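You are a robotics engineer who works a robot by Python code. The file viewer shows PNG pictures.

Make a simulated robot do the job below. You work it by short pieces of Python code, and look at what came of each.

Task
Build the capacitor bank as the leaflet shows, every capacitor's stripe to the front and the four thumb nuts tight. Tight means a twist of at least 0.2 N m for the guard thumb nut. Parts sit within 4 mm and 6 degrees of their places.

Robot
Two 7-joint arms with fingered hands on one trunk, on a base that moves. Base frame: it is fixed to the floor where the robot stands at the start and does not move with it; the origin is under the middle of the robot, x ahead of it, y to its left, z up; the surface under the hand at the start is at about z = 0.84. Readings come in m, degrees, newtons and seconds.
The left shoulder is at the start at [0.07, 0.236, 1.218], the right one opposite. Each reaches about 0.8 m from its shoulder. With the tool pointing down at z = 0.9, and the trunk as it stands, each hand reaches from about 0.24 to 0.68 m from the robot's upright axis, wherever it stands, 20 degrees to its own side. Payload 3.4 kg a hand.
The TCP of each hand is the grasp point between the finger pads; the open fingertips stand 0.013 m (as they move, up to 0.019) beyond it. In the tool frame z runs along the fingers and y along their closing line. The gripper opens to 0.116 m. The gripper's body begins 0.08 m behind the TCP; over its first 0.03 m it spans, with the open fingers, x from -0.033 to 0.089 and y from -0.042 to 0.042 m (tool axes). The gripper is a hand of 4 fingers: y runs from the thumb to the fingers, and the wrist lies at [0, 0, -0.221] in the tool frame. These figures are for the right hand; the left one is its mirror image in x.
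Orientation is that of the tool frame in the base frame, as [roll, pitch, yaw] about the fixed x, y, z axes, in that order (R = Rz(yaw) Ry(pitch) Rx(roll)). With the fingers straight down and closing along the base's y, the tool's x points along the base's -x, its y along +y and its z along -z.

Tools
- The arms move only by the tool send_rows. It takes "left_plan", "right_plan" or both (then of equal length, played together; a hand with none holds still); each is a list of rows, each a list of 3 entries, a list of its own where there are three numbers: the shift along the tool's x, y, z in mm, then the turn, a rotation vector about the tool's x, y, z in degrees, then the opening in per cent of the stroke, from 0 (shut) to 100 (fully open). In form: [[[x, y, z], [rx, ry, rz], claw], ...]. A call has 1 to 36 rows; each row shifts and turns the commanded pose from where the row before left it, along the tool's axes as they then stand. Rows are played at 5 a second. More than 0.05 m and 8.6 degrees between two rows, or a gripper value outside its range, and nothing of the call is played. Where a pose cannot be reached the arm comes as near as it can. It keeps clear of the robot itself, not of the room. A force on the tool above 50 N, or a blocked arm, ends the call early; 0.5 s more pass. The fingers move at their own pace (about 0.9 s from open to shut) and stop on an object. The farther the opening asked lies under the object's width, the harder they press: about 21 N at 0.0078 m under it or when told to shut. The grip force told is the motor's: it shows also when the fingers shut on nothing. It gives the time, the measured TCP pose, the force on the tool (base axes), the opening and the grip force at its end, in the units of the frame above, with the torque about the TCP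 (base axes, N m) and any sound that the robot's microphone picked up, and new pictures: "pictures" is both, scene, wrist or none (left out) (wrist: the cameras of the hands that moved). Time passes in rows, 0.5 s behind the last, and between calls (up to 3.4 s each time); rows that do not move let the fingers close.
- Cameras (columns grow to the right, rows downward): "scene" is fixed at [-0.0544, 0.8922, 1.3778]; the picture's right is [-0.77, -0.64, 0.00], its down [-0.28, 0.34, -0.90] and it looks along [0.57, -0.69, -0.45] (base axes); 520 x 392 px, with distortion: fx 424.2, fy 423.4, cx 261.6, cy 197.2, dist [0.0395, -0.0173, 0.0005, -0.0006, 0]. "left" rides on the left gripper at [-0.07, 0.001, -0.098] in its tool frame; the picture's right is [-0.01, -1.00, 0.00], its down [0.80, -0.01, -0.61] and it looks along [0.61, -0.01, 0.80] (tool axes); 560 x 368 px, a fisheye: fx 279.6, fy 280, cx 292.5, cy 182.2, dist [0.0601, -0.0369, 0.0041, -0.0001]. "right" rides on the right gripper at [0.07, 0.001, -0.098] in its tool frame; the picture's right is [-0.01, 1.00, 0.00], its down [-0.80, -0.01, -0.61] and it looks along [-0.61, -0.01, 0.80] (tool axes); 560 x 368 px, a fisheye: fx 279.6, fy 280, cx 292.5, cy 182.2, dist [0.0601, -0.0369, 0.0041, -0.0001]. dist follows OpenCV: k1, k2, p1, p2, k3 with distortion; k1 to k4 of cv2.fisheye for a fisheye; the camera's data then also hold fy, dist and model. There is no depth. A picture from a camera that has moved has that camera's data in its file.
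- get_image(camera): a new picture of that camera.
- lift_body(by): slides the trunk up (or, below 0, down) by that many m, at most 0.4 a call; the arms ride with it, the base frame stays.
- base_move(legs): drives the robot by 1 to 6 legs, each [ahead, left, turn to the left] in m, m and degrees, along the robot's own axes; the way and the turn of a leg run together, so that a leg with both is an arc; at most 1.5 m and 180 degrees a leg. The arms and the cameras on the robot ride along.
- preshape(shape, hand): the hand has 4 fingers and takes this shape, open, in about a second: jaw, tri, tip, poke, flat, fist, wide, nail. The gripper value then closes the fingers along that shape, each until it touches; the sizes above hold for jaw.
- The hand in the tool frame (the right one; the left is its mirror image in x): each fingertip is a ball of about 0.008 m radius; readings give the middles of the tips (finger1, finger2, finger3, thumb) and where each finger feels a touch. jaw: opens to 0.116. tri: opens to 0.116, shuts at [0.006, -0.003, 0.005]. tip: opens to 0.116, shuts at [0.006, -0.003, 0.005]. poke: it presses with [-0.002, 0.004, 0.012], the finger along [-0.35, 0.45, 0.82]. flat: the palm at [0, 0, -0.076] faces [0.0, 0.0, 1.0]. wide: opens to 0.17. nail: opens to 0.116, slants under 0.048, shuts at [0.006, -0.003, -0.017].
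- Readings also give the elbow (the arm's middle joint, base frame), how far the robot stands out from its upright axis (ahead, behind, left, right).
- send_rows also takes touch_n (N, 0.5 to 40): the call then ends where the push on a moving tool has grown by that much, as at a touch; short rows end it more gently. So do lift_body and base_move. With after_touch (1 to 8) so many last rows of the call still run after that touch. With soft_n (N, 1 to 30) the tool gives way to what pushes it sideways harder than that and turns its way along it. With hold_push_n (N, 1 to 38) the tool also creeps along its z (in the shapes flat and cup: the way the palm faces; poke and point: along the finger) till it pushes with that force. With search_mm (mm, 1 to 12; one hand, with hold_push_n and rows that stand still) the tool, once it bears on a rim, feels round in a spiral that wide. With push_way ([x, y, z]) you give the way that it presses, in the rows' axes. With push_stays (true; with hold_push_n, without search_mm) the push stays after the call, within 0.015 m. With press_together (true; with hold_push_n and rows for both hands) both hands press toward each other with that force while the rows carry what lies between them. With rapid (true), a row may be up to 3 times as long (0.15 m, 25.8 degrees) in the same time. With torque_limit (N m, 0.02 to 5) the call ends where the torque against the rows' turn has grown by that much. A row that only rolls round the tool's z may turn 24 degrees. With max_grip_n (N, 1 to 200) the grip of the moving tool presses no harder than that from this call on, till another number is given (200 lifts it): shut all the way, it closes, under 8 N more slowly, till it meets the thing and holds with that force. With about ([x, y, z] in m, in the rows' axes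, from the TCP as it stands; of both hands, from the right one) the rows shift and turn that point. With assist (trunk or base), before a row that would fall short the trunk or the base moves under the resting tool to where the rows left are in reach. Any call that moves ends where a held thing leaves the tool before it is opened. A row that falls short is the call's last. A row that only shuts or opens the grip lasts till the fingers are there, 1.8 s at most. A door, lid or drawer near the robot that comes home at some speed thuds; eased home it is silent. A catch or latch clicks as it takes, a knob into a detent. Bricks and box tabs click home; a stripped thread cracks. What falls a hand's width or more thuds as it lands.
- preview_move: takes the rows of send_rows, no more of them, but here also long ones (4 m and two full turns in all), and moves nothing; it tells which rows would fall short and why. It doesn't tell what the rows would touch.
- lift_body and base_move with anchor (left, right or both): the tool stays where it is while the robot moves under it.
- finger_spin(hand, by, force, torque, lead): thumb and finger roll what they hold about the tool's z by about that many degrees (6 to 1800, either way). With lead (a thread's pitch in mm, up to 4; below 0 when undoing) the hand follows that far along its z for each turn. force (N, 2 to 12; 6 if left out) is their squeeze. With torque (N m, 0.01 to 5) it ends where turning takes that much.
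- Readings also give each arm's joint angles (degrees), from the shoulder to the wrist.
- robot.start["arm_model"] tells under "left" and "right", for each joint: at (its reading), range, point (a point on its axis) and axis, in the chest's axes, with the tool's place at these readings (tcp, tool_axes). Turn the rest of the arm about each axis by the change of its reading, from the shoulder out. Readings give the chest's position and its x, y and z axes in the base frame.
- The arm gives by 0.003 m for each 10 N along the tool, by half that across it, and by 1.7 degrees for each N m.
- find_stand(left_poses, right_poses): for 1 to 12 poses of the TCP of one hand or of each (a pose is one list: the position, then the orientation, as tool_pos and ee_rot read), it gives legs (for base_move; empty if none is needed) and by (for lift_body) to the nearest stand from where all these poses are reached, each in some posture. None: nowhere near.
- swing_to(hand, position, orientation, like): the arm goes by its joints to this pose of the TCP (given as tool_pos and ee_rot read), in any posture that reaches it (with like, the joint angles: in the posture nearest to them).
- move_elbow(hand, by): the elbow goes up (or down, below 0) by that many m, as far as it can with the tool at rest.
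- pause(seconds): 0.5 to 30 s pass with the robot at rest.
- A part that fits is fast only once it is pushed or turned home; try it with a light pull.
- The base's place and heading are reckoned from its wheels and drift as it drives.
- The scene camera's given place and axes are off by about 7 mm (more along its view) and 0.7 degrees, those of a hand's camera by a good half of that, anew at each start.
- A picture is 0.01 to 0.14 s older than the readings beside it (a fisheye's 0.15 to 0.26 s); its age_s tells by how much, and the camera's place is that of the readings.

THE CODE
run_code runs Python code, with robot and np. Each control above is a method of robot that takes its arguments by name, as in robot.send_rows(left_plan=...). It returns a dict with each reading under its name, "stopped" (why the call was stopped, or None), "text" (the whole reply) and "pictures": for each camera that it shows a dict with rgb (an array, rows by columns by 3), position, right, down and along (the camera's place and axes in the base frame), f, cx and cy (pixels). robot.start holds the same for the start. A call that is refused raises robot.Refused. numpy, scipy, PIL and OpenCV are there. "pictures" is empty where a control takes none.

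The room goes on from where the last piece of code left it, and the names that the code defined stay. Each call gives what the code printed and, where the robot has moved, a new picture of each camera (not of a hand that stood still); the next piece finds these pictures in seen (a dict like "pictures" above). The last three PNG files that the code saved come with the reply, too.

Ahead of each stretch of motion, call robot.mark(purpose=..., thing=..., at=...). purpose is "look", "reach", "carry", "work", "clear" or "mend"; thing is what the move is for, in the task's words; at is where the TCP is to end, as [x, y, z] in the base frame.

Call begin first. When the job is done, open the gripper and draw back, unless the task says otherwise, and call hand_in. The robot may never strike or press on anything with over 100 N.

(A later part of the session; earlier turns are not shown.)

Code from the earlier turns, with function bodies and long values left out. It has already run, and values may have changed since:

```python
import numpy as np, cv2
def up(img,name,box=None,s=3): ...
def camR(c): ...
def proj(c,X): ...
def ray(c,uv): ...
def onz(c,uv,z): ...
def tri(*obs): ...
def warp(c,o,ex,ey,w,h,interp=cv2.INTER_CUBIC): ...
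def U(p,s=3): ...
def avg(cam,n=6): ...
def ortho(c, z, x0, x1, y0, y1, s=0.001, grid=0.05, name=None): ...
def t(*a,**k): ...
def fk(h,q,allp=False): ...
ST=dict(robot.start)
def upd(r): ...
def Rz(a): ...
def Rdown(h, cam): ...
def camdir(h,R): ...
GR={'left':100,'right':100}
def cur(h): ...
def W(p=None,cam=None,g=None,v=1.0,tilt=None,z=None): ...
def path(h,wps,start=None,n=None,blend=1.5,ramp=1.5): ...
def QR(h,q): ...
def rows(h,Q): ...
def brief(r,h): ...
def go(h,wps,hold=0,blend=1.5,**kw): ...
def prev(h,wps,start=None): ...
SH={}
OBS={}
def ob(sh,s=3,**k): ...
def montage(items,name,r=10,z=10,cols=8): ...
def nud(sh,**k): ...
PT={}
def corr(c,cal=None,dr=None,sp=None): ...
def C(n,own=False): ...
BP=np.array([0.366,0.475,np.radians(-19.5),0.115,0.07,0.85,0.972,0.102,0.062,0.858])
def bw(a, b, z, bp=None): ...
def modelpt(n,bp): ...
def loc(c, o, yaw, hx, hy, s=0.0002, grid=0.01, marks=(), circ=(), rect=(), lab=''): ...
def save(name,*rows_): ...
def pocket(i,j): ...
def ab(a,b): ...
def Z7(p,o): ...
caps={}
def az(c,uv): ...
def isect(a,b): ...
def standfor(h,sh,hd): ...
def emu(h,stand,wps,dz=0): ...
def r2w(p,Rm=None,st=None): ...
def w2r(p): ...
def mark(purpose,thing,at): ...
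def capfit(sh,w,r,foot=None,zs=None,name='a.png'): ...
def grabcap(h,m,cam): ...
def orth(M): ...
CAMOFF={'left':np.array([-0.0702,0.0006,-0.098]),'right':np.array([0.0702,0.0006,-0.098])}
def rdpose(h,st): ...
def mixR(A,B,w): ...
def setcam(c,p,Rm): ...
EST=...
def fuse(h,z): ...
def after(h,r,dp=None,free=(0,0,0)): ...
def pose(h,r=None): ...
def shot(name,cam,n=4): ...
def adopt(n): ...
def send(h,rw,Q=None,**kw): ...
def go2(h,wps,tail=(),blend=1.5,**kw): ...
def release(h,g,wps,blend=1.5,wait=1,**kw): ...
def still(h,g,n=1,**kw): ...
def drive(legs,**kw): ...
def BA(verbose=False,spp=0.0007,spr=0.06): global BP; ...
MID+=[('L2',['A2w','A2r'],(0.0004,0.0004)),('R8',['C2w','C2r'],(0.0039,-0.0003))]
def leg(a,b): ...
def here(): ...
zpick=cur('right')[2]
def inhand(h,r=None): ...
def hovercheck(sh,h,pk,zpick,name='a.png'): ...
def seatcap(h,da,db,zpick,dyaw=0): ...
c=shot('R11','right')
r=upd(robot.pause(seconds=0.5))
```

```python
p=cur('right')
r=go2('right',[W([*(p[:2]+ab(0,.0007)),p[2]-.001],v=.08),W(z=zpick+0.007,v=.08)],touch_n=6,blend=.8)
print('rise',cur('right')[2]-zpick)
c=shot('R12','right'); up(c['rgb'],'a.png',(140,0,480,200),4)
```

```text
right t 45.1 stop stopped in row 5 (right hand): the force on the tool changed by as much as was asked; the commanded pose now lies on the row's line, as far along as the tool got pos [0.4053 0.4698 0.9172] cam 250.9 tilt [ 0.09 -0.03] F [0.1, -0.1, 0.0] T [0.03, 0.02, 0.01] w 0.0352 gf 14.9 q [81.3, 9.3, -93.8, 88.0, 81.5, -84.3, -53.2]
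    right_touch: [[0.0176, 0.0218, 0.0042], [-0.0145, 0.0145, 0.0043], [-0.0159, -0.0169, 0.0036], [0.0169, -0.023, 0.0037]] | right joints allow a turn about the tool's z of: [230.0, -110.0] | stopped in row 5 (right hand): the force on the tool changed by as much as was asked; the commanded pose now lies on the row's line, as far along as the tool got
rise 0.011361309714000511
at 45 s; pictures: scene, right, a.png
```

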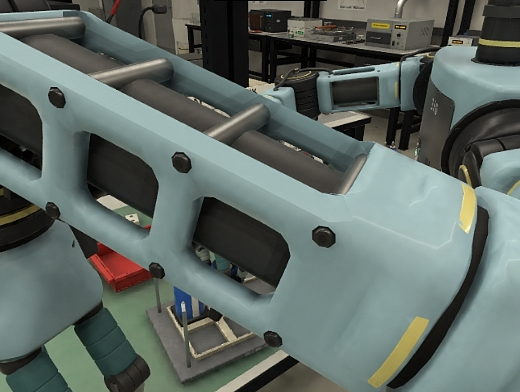

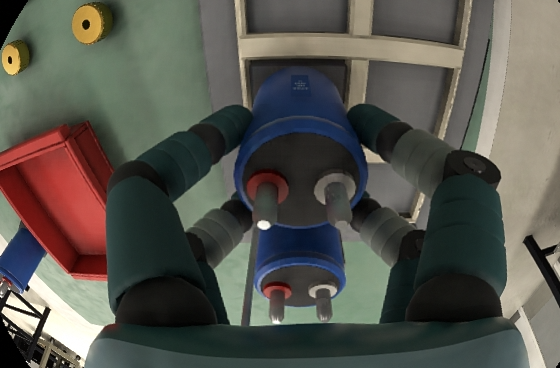

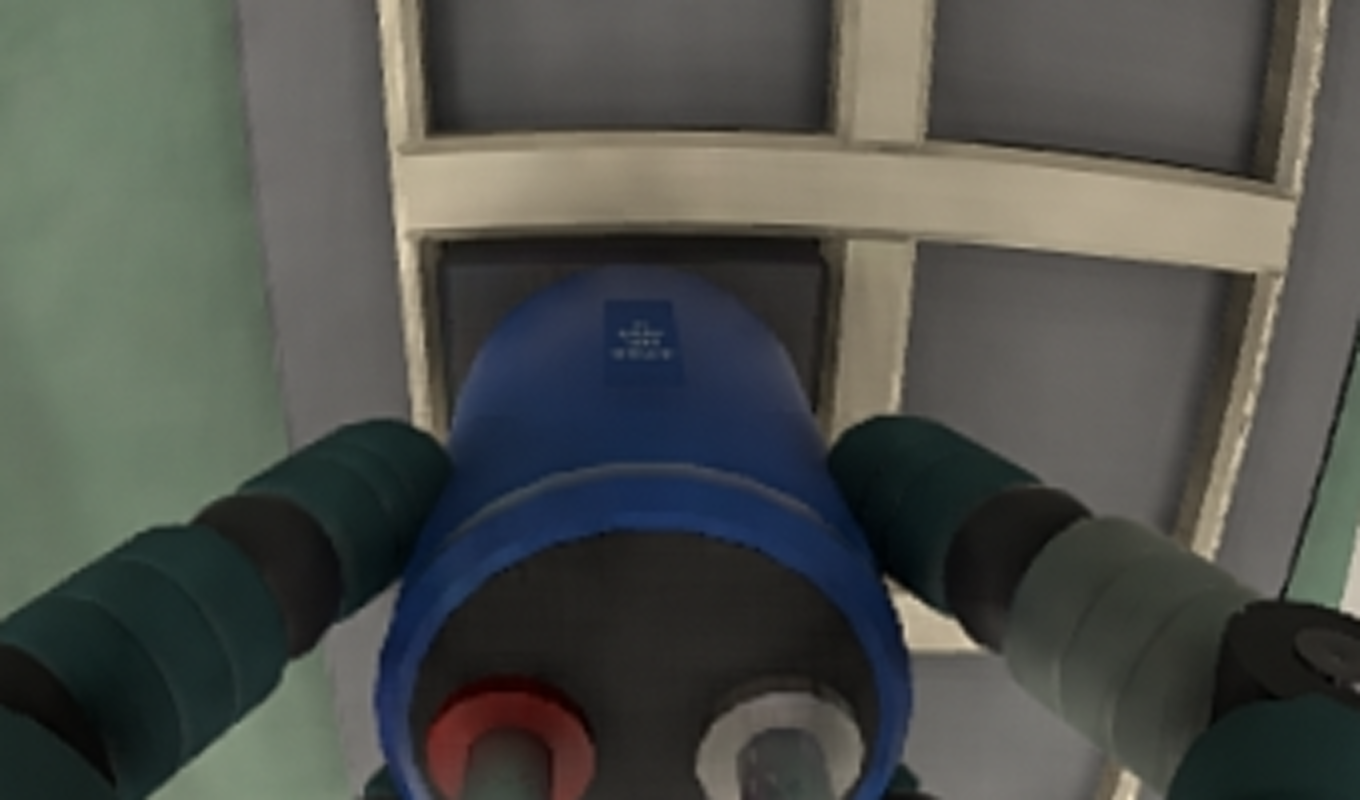

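```python
OBS.pop(('R6','P1r'),None); nud('R11',n1=(-.4,.7),n2=(-1,-.4),P1r=(1.3,1.2),P1w=(0,1.5))
print('leaflet BR',tri((C('R0',1),U((557,434))),(C('R6',1),U((261,454))),(C('R9',1),U((289,530)))))
print('leaflet TR',tri((C('R6',1),U((143,912))),(C('S0'),U((889,240)))))
print('leaflet TL',tri((C('L5',1),U((1550,1036))),(C('S0'),U((541,295)))))
mD=((PT['Dw']+PT['Dr'])/2)[:2]
mark('clear','capacitor 2',[*cur('right')[:2],1.03])
r=release('right',46,[W(z=0.97,v=.5),W(z=1.03)])
mark('reach','capacitor 3 (back row)',[*mD,0.908])
r=go2('right',[W([.50,.28,1.06],220,55),W([.57,-.05,1.05],170),W([*mD,1.03],141,58),W(z=1.005)],blend=2)
c=shot('R13','right'); up(c['rgb'],'a.png')
```

```text
leaflet BR (array([ 0.6258, -0.2116,  0.8425]), [[-0.1, 0.0], [0.4, -0.3], [-0.3, 0.5]])
leaflet TR (array([ 0.7837, -0.2518,  1.0987]), [[0.0, -1.4], [-0.3, -0.7]])
leaflet TL (array([0.4376, 0.5072, 1.23  ]), [[-0.8, -1.2], [-0.0, -0.2]])
right t 47.7 stop None pos [0.405  0.4698 1.0297] cam 250.9 tilt [0.03 0.09] F [0.7, -0.9, 0.8] T [0.02, -0.01, -0.01] w 0.0528 gf 0.0 q [91.7, 9.4, -85.1, 89.6, 91.5, -95.0, -52.3]
    right joints allow a turn about the tool's z of: [220.0, -120.0]
   !! reading off the plan by [-0.1 -1.   4. ]
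right t 52.6 stop None pos [ 0.6491 -0.2961  1.009 ] cam 141.1 tilt [-0.28 -0.03] F [0.7, 0.9, 0.4] T [0.01, 0.02, 0.0] w 0.0667 gf 0.1 q [78.7, 92.2, -75.4, 46.4, 87.8, -92.6, -68.7]
    right joints allow a turn about the tool's z of: [240.0, -100.0]
at 53 s; pictures: scene, right, a.png
```

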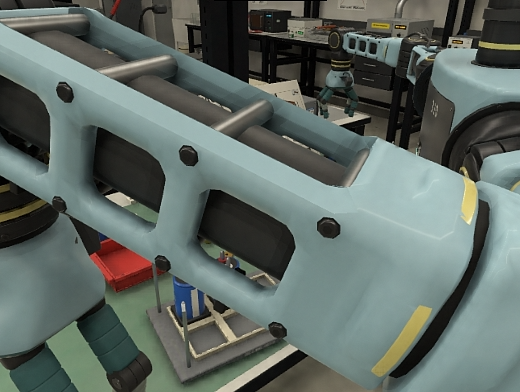

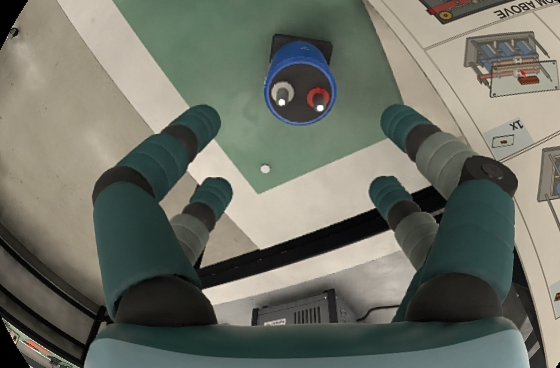

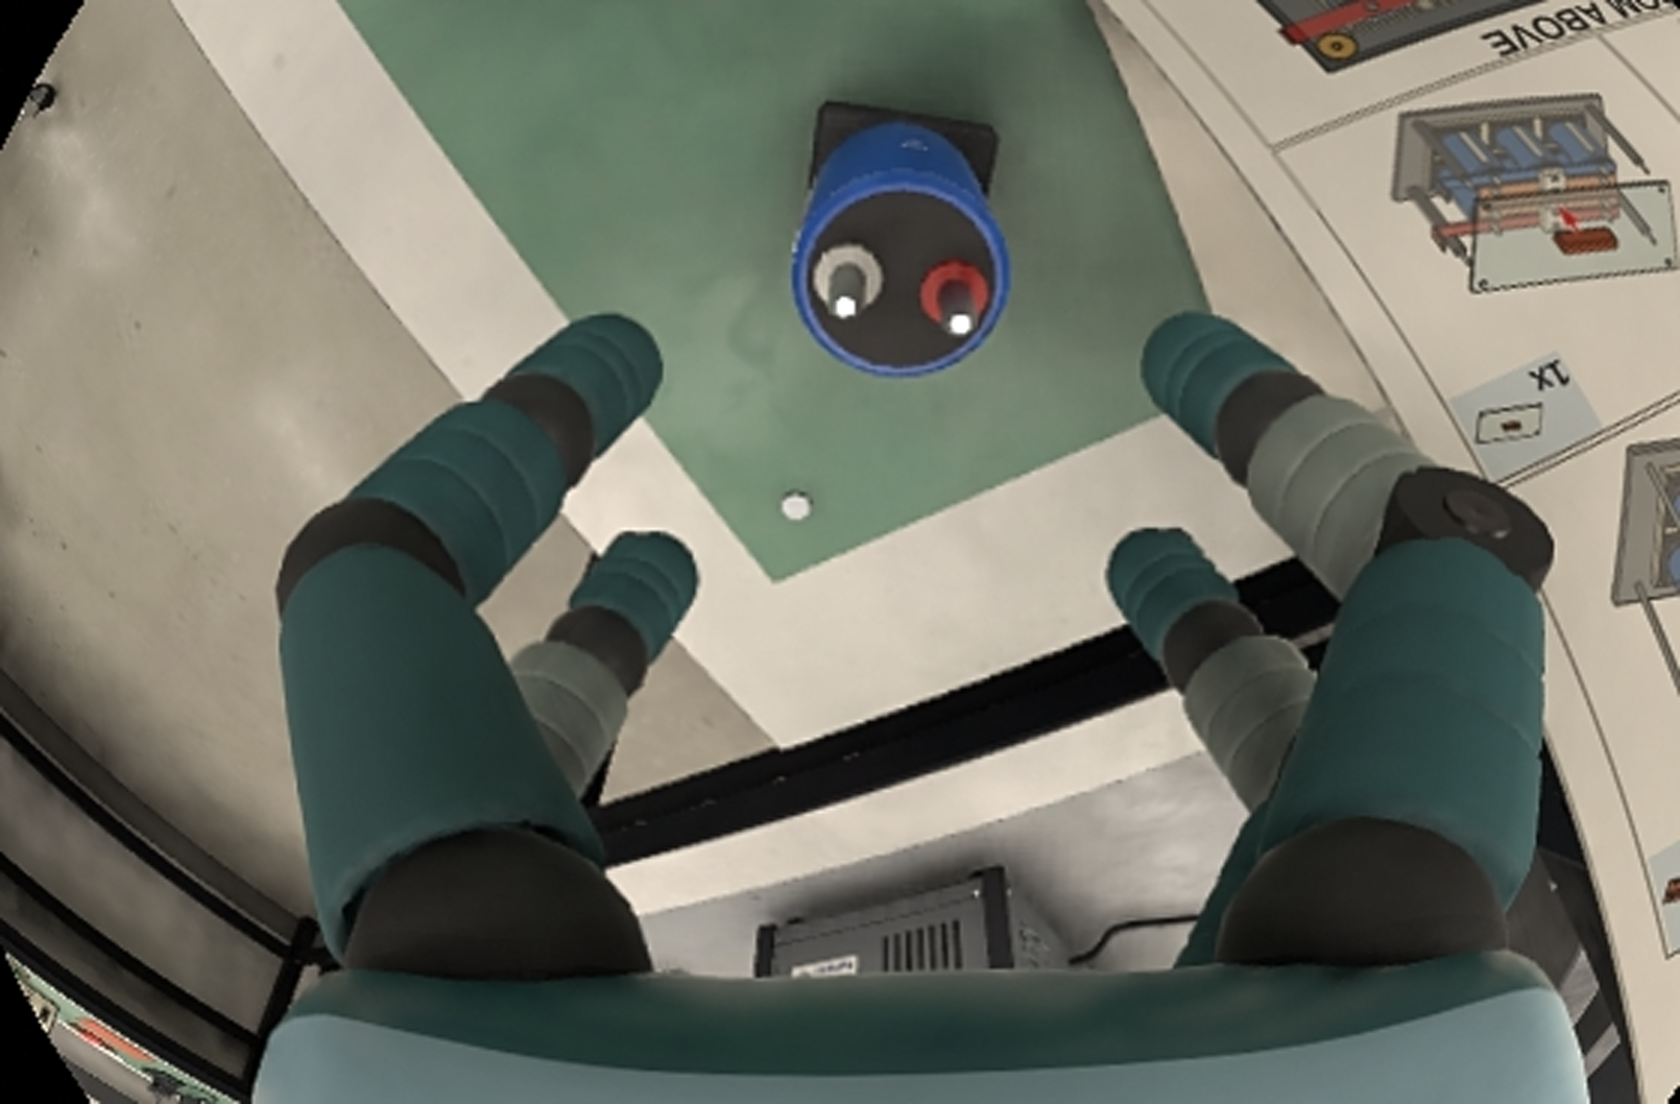

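```python
ob('R13',Dw=(845,307),Dr=(960,323))
BA(); adopt('R13')
m,ang=capfit('R13',(845,307),(960,323),((825,102),(990,126))); print(cur('right'))
```

```text
rms px 0.35 big [(('L0', 'Aw'), [-1.4, 0.4]), (('L1', 'n4'), [0.1, 1.5]), (('L4', 'rbBL'), [1.4, 0.2]), (('L6', 'rbBR'), [-0.4, -1.5]), (('L6', 'fFL'), [0.4, 1.6]), (('L2', 'mid mm'), [0.3, -0.1]), (('R8', 'mid mm'), [0.3, -0.0])]
left [-2.7 -1.2 -2.8] [-0.21  0.15 -0.08] +- [0.4 1.2 1.6] [0.05 0.06 0.06]
right [-3.3  0.8  3.1] [-0.23 -0.15 -0.01] +- [0.4 1.3 1.6] [0.08 0.07 0.06]
scene [-8.7 -2.5  2.7] [-0.33 -0.68 -0.74] +- [1.4 2.1 1.5] [0.07 0.09 0.07]
BP [0.3718 0.4759] -19.0 [0.1153 0.07   0.8483 0.9732 0.1033 0.0669 0.8553] +- [0.4 0.4 1.5 0.2 0.1 2.  2.  0.2 0.2 2. ]
stands {1: [-1.29, 0.51, -0.03], 2: [-0.31, 2.96, 0.06]}
{'R10': [-0.26, 0.96, 0.1, 0.03, 0.0, -0.0], 'R11': [-0.12, -0.22, -1.28, -0.02, 0.0, 0.02], 'R13': [0.04, -0.21, 0.05, -0.01, -0.0, 0.0]}
middle [ 0.6494 -0.2955  0.94  ] stripe -137.7 gap 0.0242
foot -137.4 edge dist 0.0266
[ 6.50291311e-01 -2.97555786e-01  1.00806315e+00  1.41091123e+02
 -2.28408450e-01 -3.59216487e-02  5.80000000e+01]
at 53 s; pictures: a.png
```

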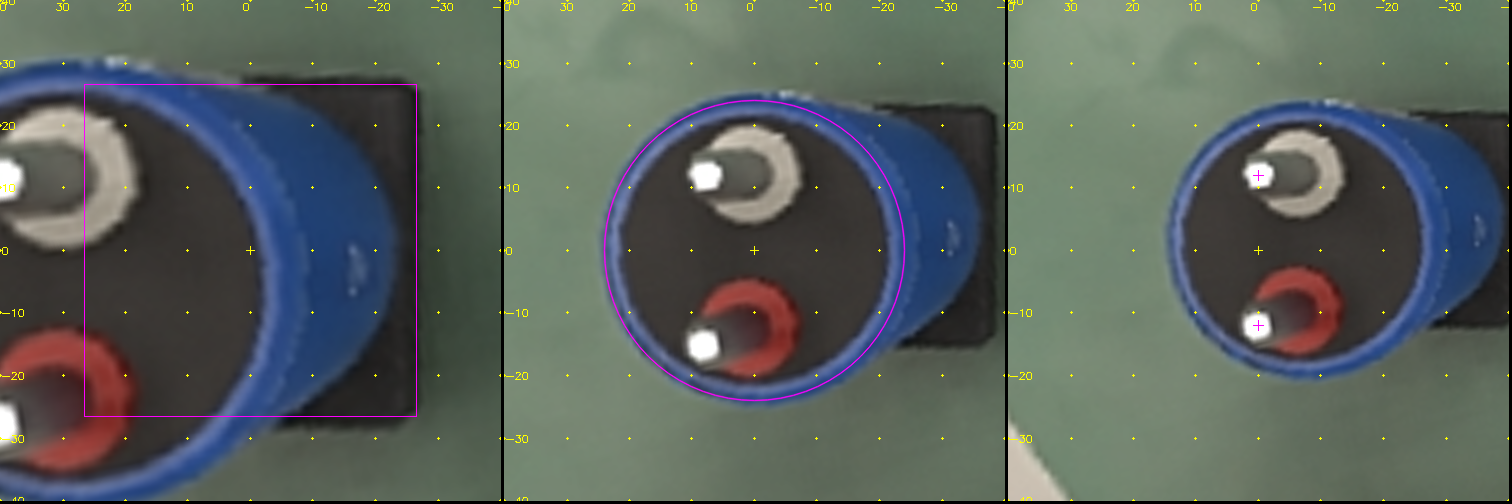

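```python
GR['right']=58
def grabcap(h,m,cam,g=56):
    r=go2(h,[W([*m,0.97],cam,g,v=.7),W(z=0.908,v=.5)],tail=[g,0,0],max_grip_n=15)
    print('in hand',(inhand(h)*1000).round(1),'touches',len(r.get(h+'_touch',[]))); return r
r=grabcap('right',m,-137.5-90+360)
c=shot('R14','right'); zpick=cur('right')[2]; up(c['rgb'],'b.png',s=2)
assert len(r.get('right_touch',[]))==4 and 0.028<r['right_grip_width']<0.04
yaw=np.degrees(BP[2]); pk=pocket(1,-1); cam=yaw+90; tg=pk-(Rdown('right',cam)@inhand('right'))[:2]
mark('carry','capacitor 3 to the back right pocket',[*tg,0.919])
r=go2('right',[W(z=.98),W([.61,-.27,1.06],128),W([.54,.1,1.06],95),W([*tg,1.06],cam),W(z=.942,v=.7)],blend=2)
c=shot('R15','right'); up(c['rgb'],'a.png')
```

```text
right t 57.1 stop None pos [ 0.6495 -0.2951  0.908 ] cam 132.6 tilt [-0.29 -0.13] F [1.0, -0.9, 0.3] T [0.01, -0.02, -0.03] w 0.0328 gf 10.8 q [65.7, 89.3, -87.1, 44.4, 105.3, -74.8, -61.3]
    right_mean force: [-0.21, -0.14, 0.07] | right_touch: [[0.016, 0.0203, 0.0054], [-0.0147, 0.0187, 0.0042], [-0.0151, -0.0186, 0.0037], [0.0151, -0.0197, 0.0038]] | right joints allow a turn about the tool's z of: [230.0, -110.0]
in hand [0.6 0.8 0. ] touches 4
   !! reading off the plan by [0.5 2.7 4.4]
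right t 63.4 stop None pos [0.3807 0.4013 0.9464] cam 71.0 tilt [0.25 0.12] F [-0.2, 0.3, -1.7] T [0.01, 0.01, 0.0] w 0.0323 gf 14.9 q [81.6, 21.9, -89.9, 109.8, 81.5, -89.4, 135.2]
    right_touch: [[0.0153, 0.0207, 0.0041], [-0.0156, 0.0193, 0.0043], [-0.0148, -0.0182, 0.0041], [0.0157, -0.0183, 0.0041]] | right joints allow a turn about the tool's z of: [40.0, -300.0]
at 63 s; pictures: scene, right, b.png, a.png
```

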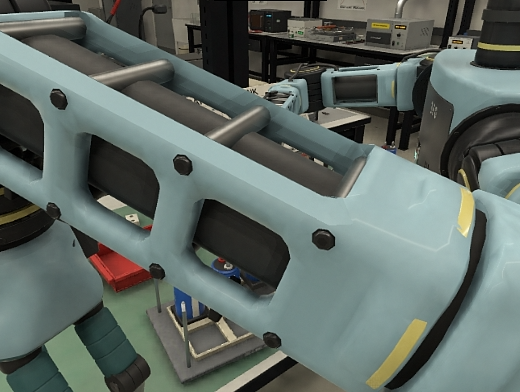

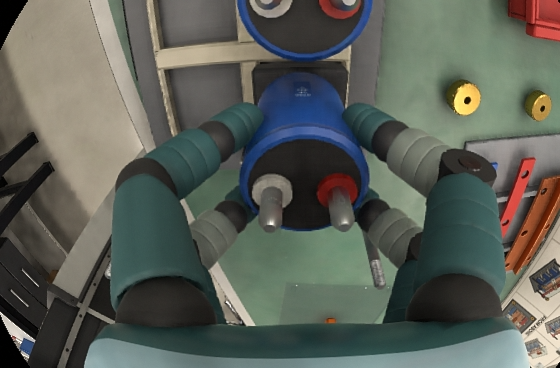

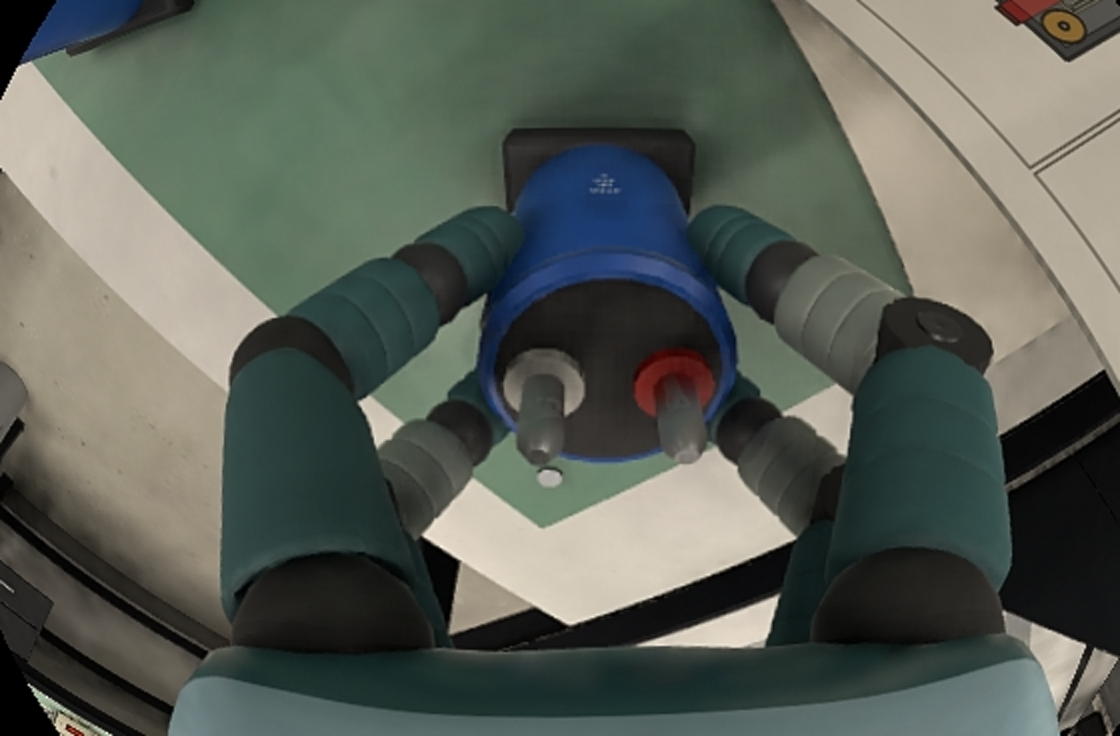

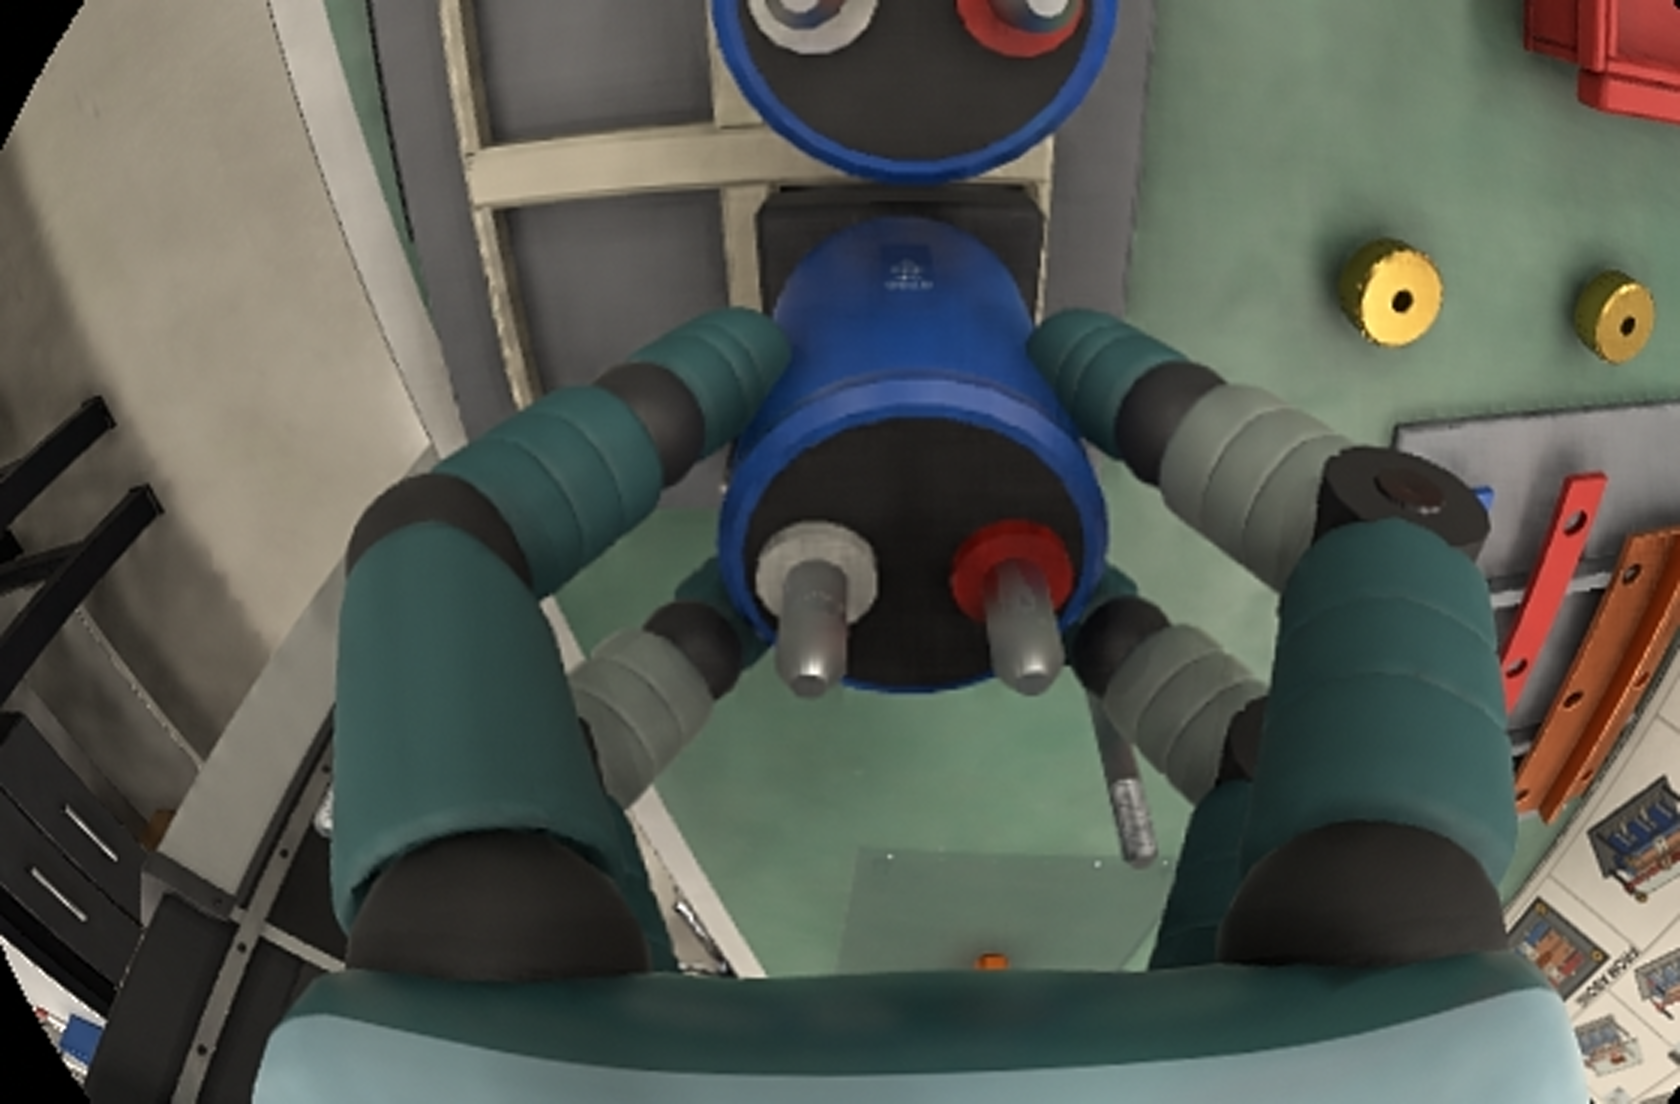

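```python
g=robot.get_image(camera='right')['pictures']['right']; print(g['position']-EST['right'][1]@CAMOFF['right'],ST['right_tool_pos'],EST['right'][0])
ob('R15',n1=(1402,301),n2=(1627,326),r3=(1576,521),r2=(1516,668),c3=(1632,573),c2=(1574,699),rtBR=(1140,858),P2w=(799,-1),P2r=(1046,2),trayNL=(1396,424))
OBS.pop(('R15','trayNL'))
ob('R14',2,D2w=(539,455),D2r=(686,455)); MID+=[('R14',['D2w','D2r'],(0.0006,0.0008))]
BA(); adopt('R15')
hovercheck('R15','right',pocket(1,-1),zpick)
```

```text
[0.38282777 0.39678852 0.94566924] [0.3812, 0.398, 0.9464] [0.38201388 0.39739426 0.94603462]
rms px 0.35 big [(('L0', 'Aw'), [-1.4, 0.4]), (('L1', 'n4'), [0.1, 1.5]), (('L4', 'rbBL'), [1.4, 0.2]), (('L6', 'rbBR'), [-0.4, -1.5]), (('L6', 'fFL'), [0.5, 1.6]), (('L2', 'mid mm'), [0.3, -0.1]), (('R8', 'mid mm'), [0.1, -0.1]), (('R14', 'mid mm'), [0.0, -0.1])]
left [-2.6 -1.2 -2.8] [-0.21  0.14 -0.07] +- [0.3 1.2 1.6] [0.05 0.06 0.06]
right [-3.5  0.8  3.1] [-0.21 -0.16  0.02] +- [0.3 1.2 1.6] [0.08 0.06 0.05]
scene [-8.9 -2.6  2.7] [-0.34 -0.67 -0.74] +- [1.4 2.1 1.5] [0.07 0.08 0.07]
BP [0.3718 0.4759] -19.01 [0.1153 0.07   0.8483 0.9732 0.1033 0.0669 0.8553] +- [0.4 0.4 1.4 0.2 0.1 2.  2.  0.2 0.2 2. ]
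stands {1: [-1.27, 0.55, -0.03], 2: [-0.55, 3.1, 0.05]}
{'R13': [0.1, -0.2, 0.07, -0.01, -0.0, 0.0], 'R14': [0.0, 0.0, -0.17, 0.0, 0.0, 0.0], 'R15': [-0.44, 0.12, -0.05, 0.01, -0.01, -0.02]}
axis off a,b mm [-0.2  2.1] cam 89.92490932475712
at 63 s; pictures: a.png
```

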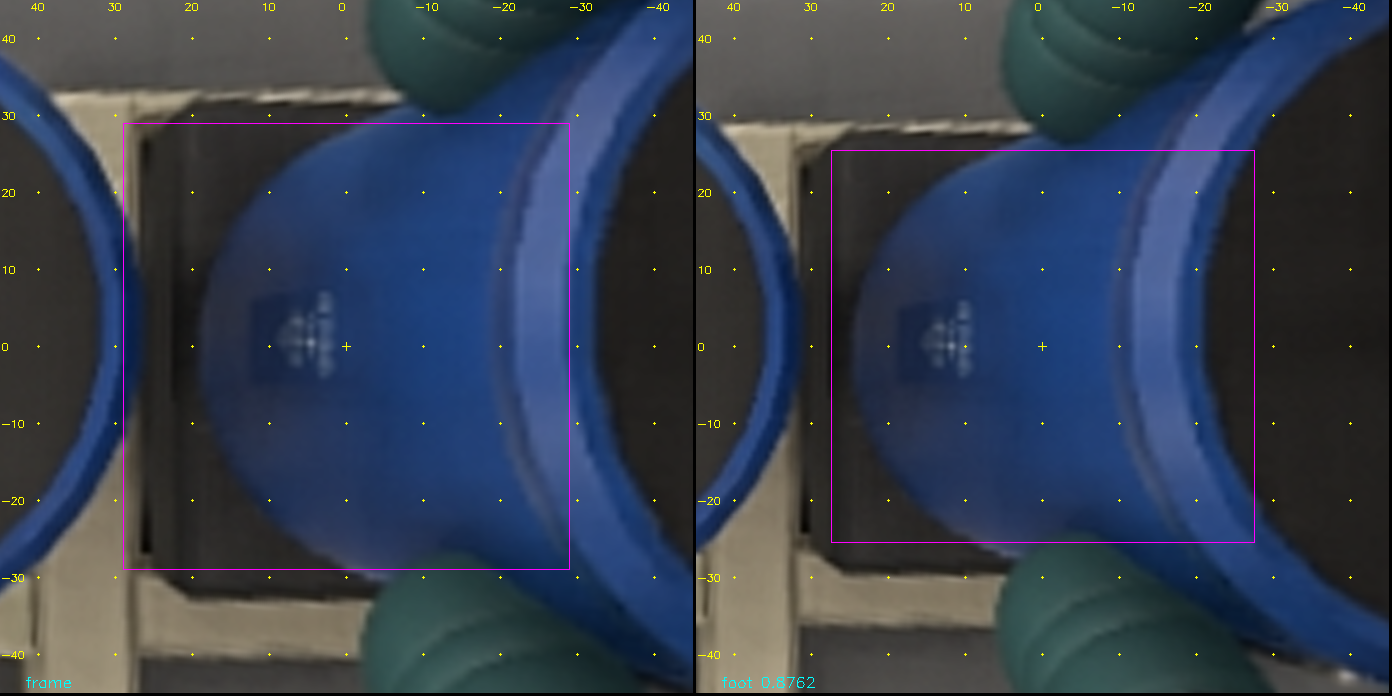

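```python
def seatcap(h,da,db,zpick,dyaw=0):
    p=cur(h); tgt=p[:2]+ab(da,db)
    r=go2(h,[W([*tgt,zpick+0.026],p[3]+dyaw,v=.12),W(z=zpick+0.006,v=.08)],touch_n=6,blend=1)
    print('rise',round(cur(h)[2]-zpick,4)); return r
r=seatcap('right',0.0004,-0.0029,zpick)
c=shot('R16','right'); up(c['rgb'],'a.png',(140,0,480,200),4)
```

```text
right t 65.8 stop stopped in row 9 (right hand): the force on the tool changed by as much as was asked; the commanded pose now lies on the row's line, as far along as the tool got pos [0.3803 0.3981 0.9204] cam 71.0 tilt [0.25 0.12] F [-0.6, -0.1, 0.1] T [0.03, -0.04, -0.02] w 0.032 gf 15.3 q [79.0, 22.3, -92.1, 109.7, 78.1, -87.2, 135.1]
    right_touch: [[0.0155, 0.0202, 0.0045], [-0.0154, 0.0195, 0.0033], [-0.0149, -0.018, 0.004], [0.0162, -0.0191, 0.0043]] | right joints allow a turn about the tool's z of: [50.0, -300.0] | stopped in row 9 (right hand): the force on the tool changed by as much as was asked; the commanded pose now lies on the row's line, as far along as the tool got
rise 0.0126
at 66 s; pictures: scene, right, a.png
```

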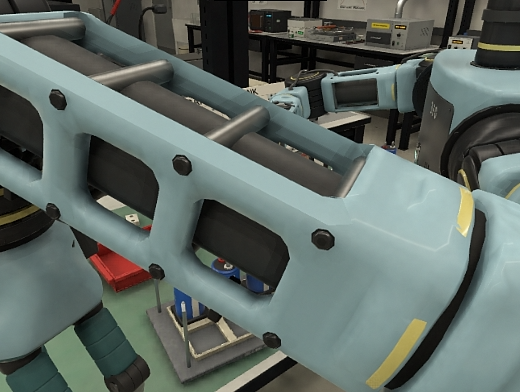

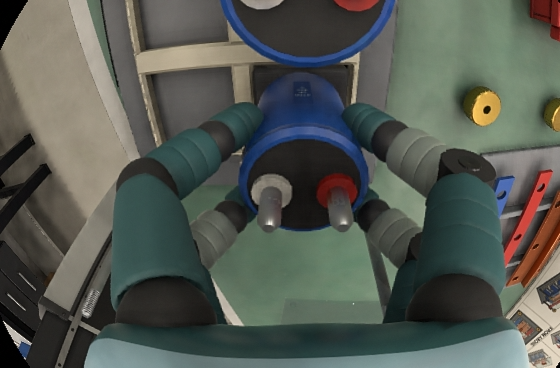

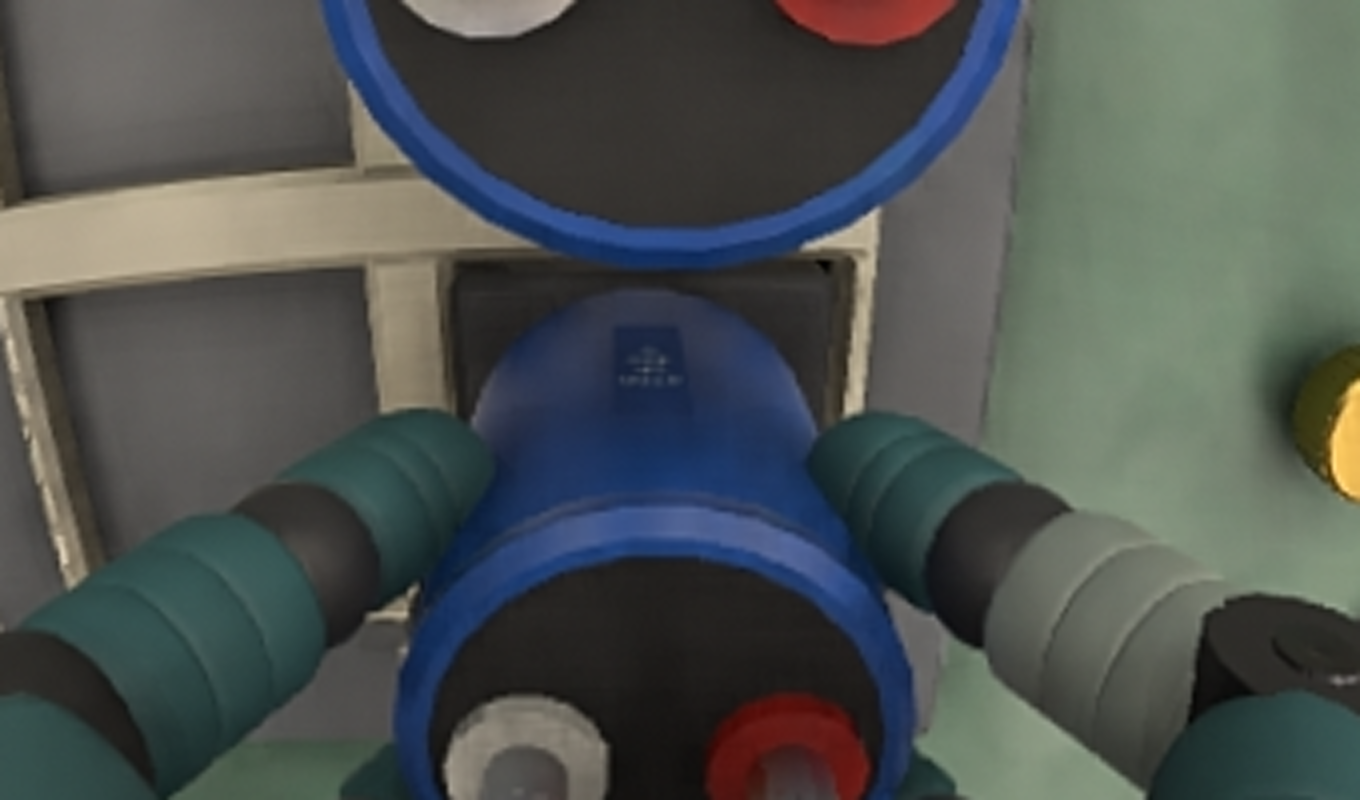

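```python
mB=caps['B']
mark('clear','capacitor 3',[*cur('right')[:2],1.04])
r=release('right',46,[W(z=0.97,v=.6),W(z=1.04)])
mark('reach','capacitor 4 (front row)',[*mB,0.908])
wp=[W([.52,.17,1.06],95,55),W([.54,-.10,1.05],118),W([*mB,1.03],134,58),W(z=1.005,v=.5)]
prev('right',wp+[W(z=.908),W(z=1.06),W([.54,-.1,1.06],115),W([.51,.2,1.06],95),W([*pocket(-1,-1),1.06],71),W(z=.92)])
r=go2('right',wp,blend=2)
c=shot('R17','right'); up(c['rgb'],'a.png')
```

```text
right t 68.5 stop None pos [0.3797 0.398  1.0401] cam 71.0 tilt [-0.19 -0.25] F [0.5, 0.0, 0.1] T [0.0, 0.0, 0.0] w 0.0542 gf 0.1 q [88.4, 21.2, -80.5, 110.5, 91.5, -99.0, 136.5]
    right joints allow a turn about the tool's z of: [30.0, -300.0]
46 rows: every row is in reach
right fingertips at the last pose, as now bent (base frame): [[0.356, 0.425, 0.914], [0.344, 0.389, 0.915], [0.278, 0.412, 0.915], [0.29, 0.448, 0.914]]
right t 73.8 stop None pos [ 0.4658 -0.3128  1.0051] cam 134.0 tilt [-0.14  0.14] F [0.0, 0.7, 0.1] T [-0.02, -0.01, 0.01] w 0.0655 gf 0.1 q [83.8, 134.0, -86.1, 92.8, 94.1, -89.3, -56.8]
    right joints allow a turn about the tool's z of: [230.0, -110.0]
at 74 s; pictures: scene, right, a.png
```

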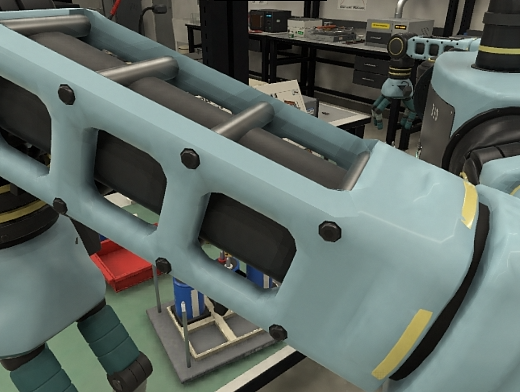

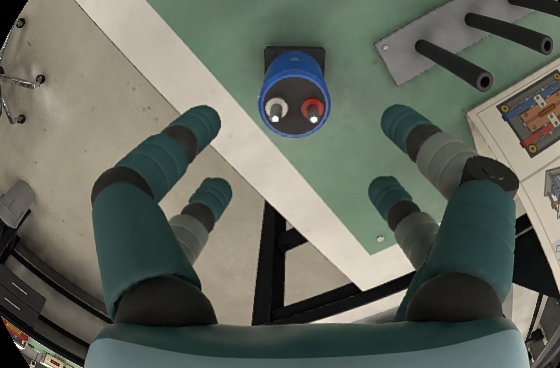

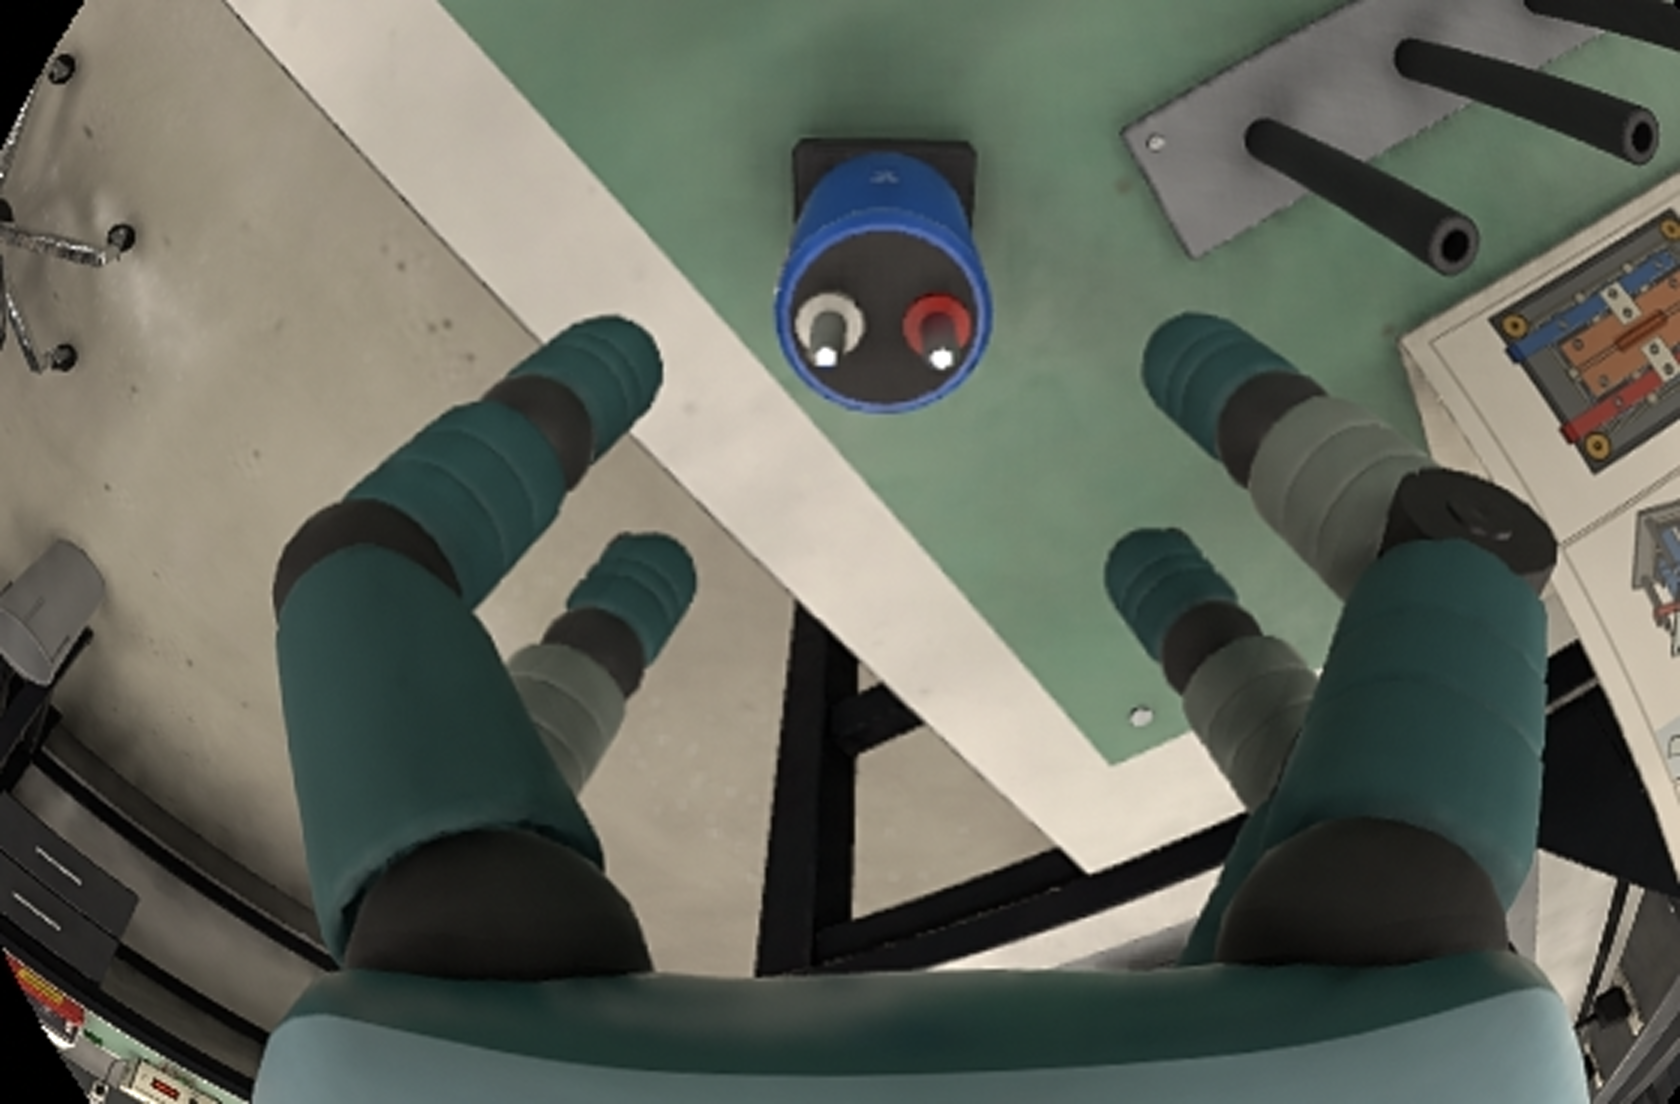

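```python
ob('R17',sp4=(1456,243),sp3=(1641,135),scr3=(1155,142))
BA(); adopt('R17')
m,ang=capfit('R17',(825,357),(940,358),((803,138),(966,140)),name='b.png')
assert np.linalg.norm(m-mB)<0.008
r=grabcap('right',m,ang-90+360)
c=shot('R18','right'); zpick=cur('right')[2]
assert len(r.get('right_touch',[]))==4 and 0.028<r['right_grip_width']<0.04
yaw=np.degrees(BP[2]); pk=pocket(-1,-1); cam=yaw+90; tg=pk-(Rdown('right',cam)@inhand('right'))[:2]
mark('carry','capacitor 4 to the front right pocket',[*tg,0.919])
r=go2('right',[W(z=1.0),W([.50,-.24,1.06],125),W([.54,-.05,1.06],112),W([.48,.23,1.06],90),W([*tg,1.06],cam),W(z=.96,v=.8),W(z=.942,v=.4)],blend=2)
c=shot('R19','right'); up(c['rgb'],'a.png')
```

```text
rms px 0.35 big [(('L0', 'Aw'), [-1.4, 0.4]), (('L1', 'n4'), [0.1, 1.5]), (('L4', 'rbBL'), [1.4, 0.2]), (('L6', 'rbBR'), [-0.4, -1.5]), (('L6', 'fFL'), [0.5, 1.6]), (('L2', 'mid mm'), [0.3, -0.1]), (('R8', 'mid mm'), [0.1, -0.1]), (('R14', 'mid mm'), [0.0, -0.1])]
left [-2.6 -1.1 -2.8] [-0.21  0.14 -0.07] +- [0.3 1.2 1.6] [0.05 0.06 0.06]
right [-3.5  0.8  3.2] [-0.22 -0.16  0.02] +- [0.3 1.2 1.6] [0.08 0.06 0.05]
scene [-8.8 -2.6  2.8] [-0.34 -0.68 -0.74] +- [1.4 2.1 1.5] [0.07 0.08 0.07]
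BP [0.3718 0.4759] -19.01 [0.1153 0.07   0.8483 0.9733 0.1033 0.0669 0.8553] +- [0.4 0.4 1.4 0.2 0.1 2.  2.  0.2 0.2 2. ]
stands {1: [-1.23, 0.63, -0.02], 2: [-0.54, 2.94, 0.06]}
{'R14': [-0.0, 0.0, -0.15, 0.0, 0.0, 0.0], 'R15': [-0.42, 0.17, -0.06, 0.01, -0.01, -0.02], 'R17': [-0.02, -0.35, -0.09, -0.01, -0.0, -0.0]}
middle [ 0.4678 -0.3203  0.94  ] stripe -137.1 gap 0.024
foot -137.3 edge dist 0.0275
right t 78.1 stop None pos [ 0.4673 -0.3202  0.9079] cam 133.1 tilt [0.21 0.06] F [-1.1, 0.0, 0.4] T [-0.01, 0.0, 0.01] w 0.0334 gf 11.0 q [88.8, 130.3, -105.6, 87.5, 91.7, -73.7, -57.9]
    right_mean force: [0.22, 0.19, -0.12] | right_touch: [[0.0157, 0.0217, 0.0044], [-0.0152, 0.0218, 0.005], [-0.0147, -0.0165, 0.0048], [0.0155, -0.0171, 0.0036]] | right joints allow a turn about the tool's z of: [230.0, -110.0]
in hand [-0.1  2.8  0. ] touches 4
   !! reading off the plan by [ 4.8  1.8 -2.7]
right t 85.0 stop None pos [0.3192 0.4239 0.9393] cam 70.8 tilt [-0.25 -0.12] F [-0.5, 0.1, -2.8] T [0.0, 0.04, -0.02] w 0.032 gf 15.5 q [83.8, 11.4, -93.7, 109.4, 82.5, -87.6, 145.7]
    right_touch: [[0.0158, 0.022, 0.0041], [-0.0161, 0.022, 0.0041], [-0.0152, -0.0164, 0.0037], [0.0158, -0.017, 0.0041]] | right joints allow a turn about the tool's z of: [30.0, -310.0]
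at 85 s; pictures: scene, right, b.png, a.png
```

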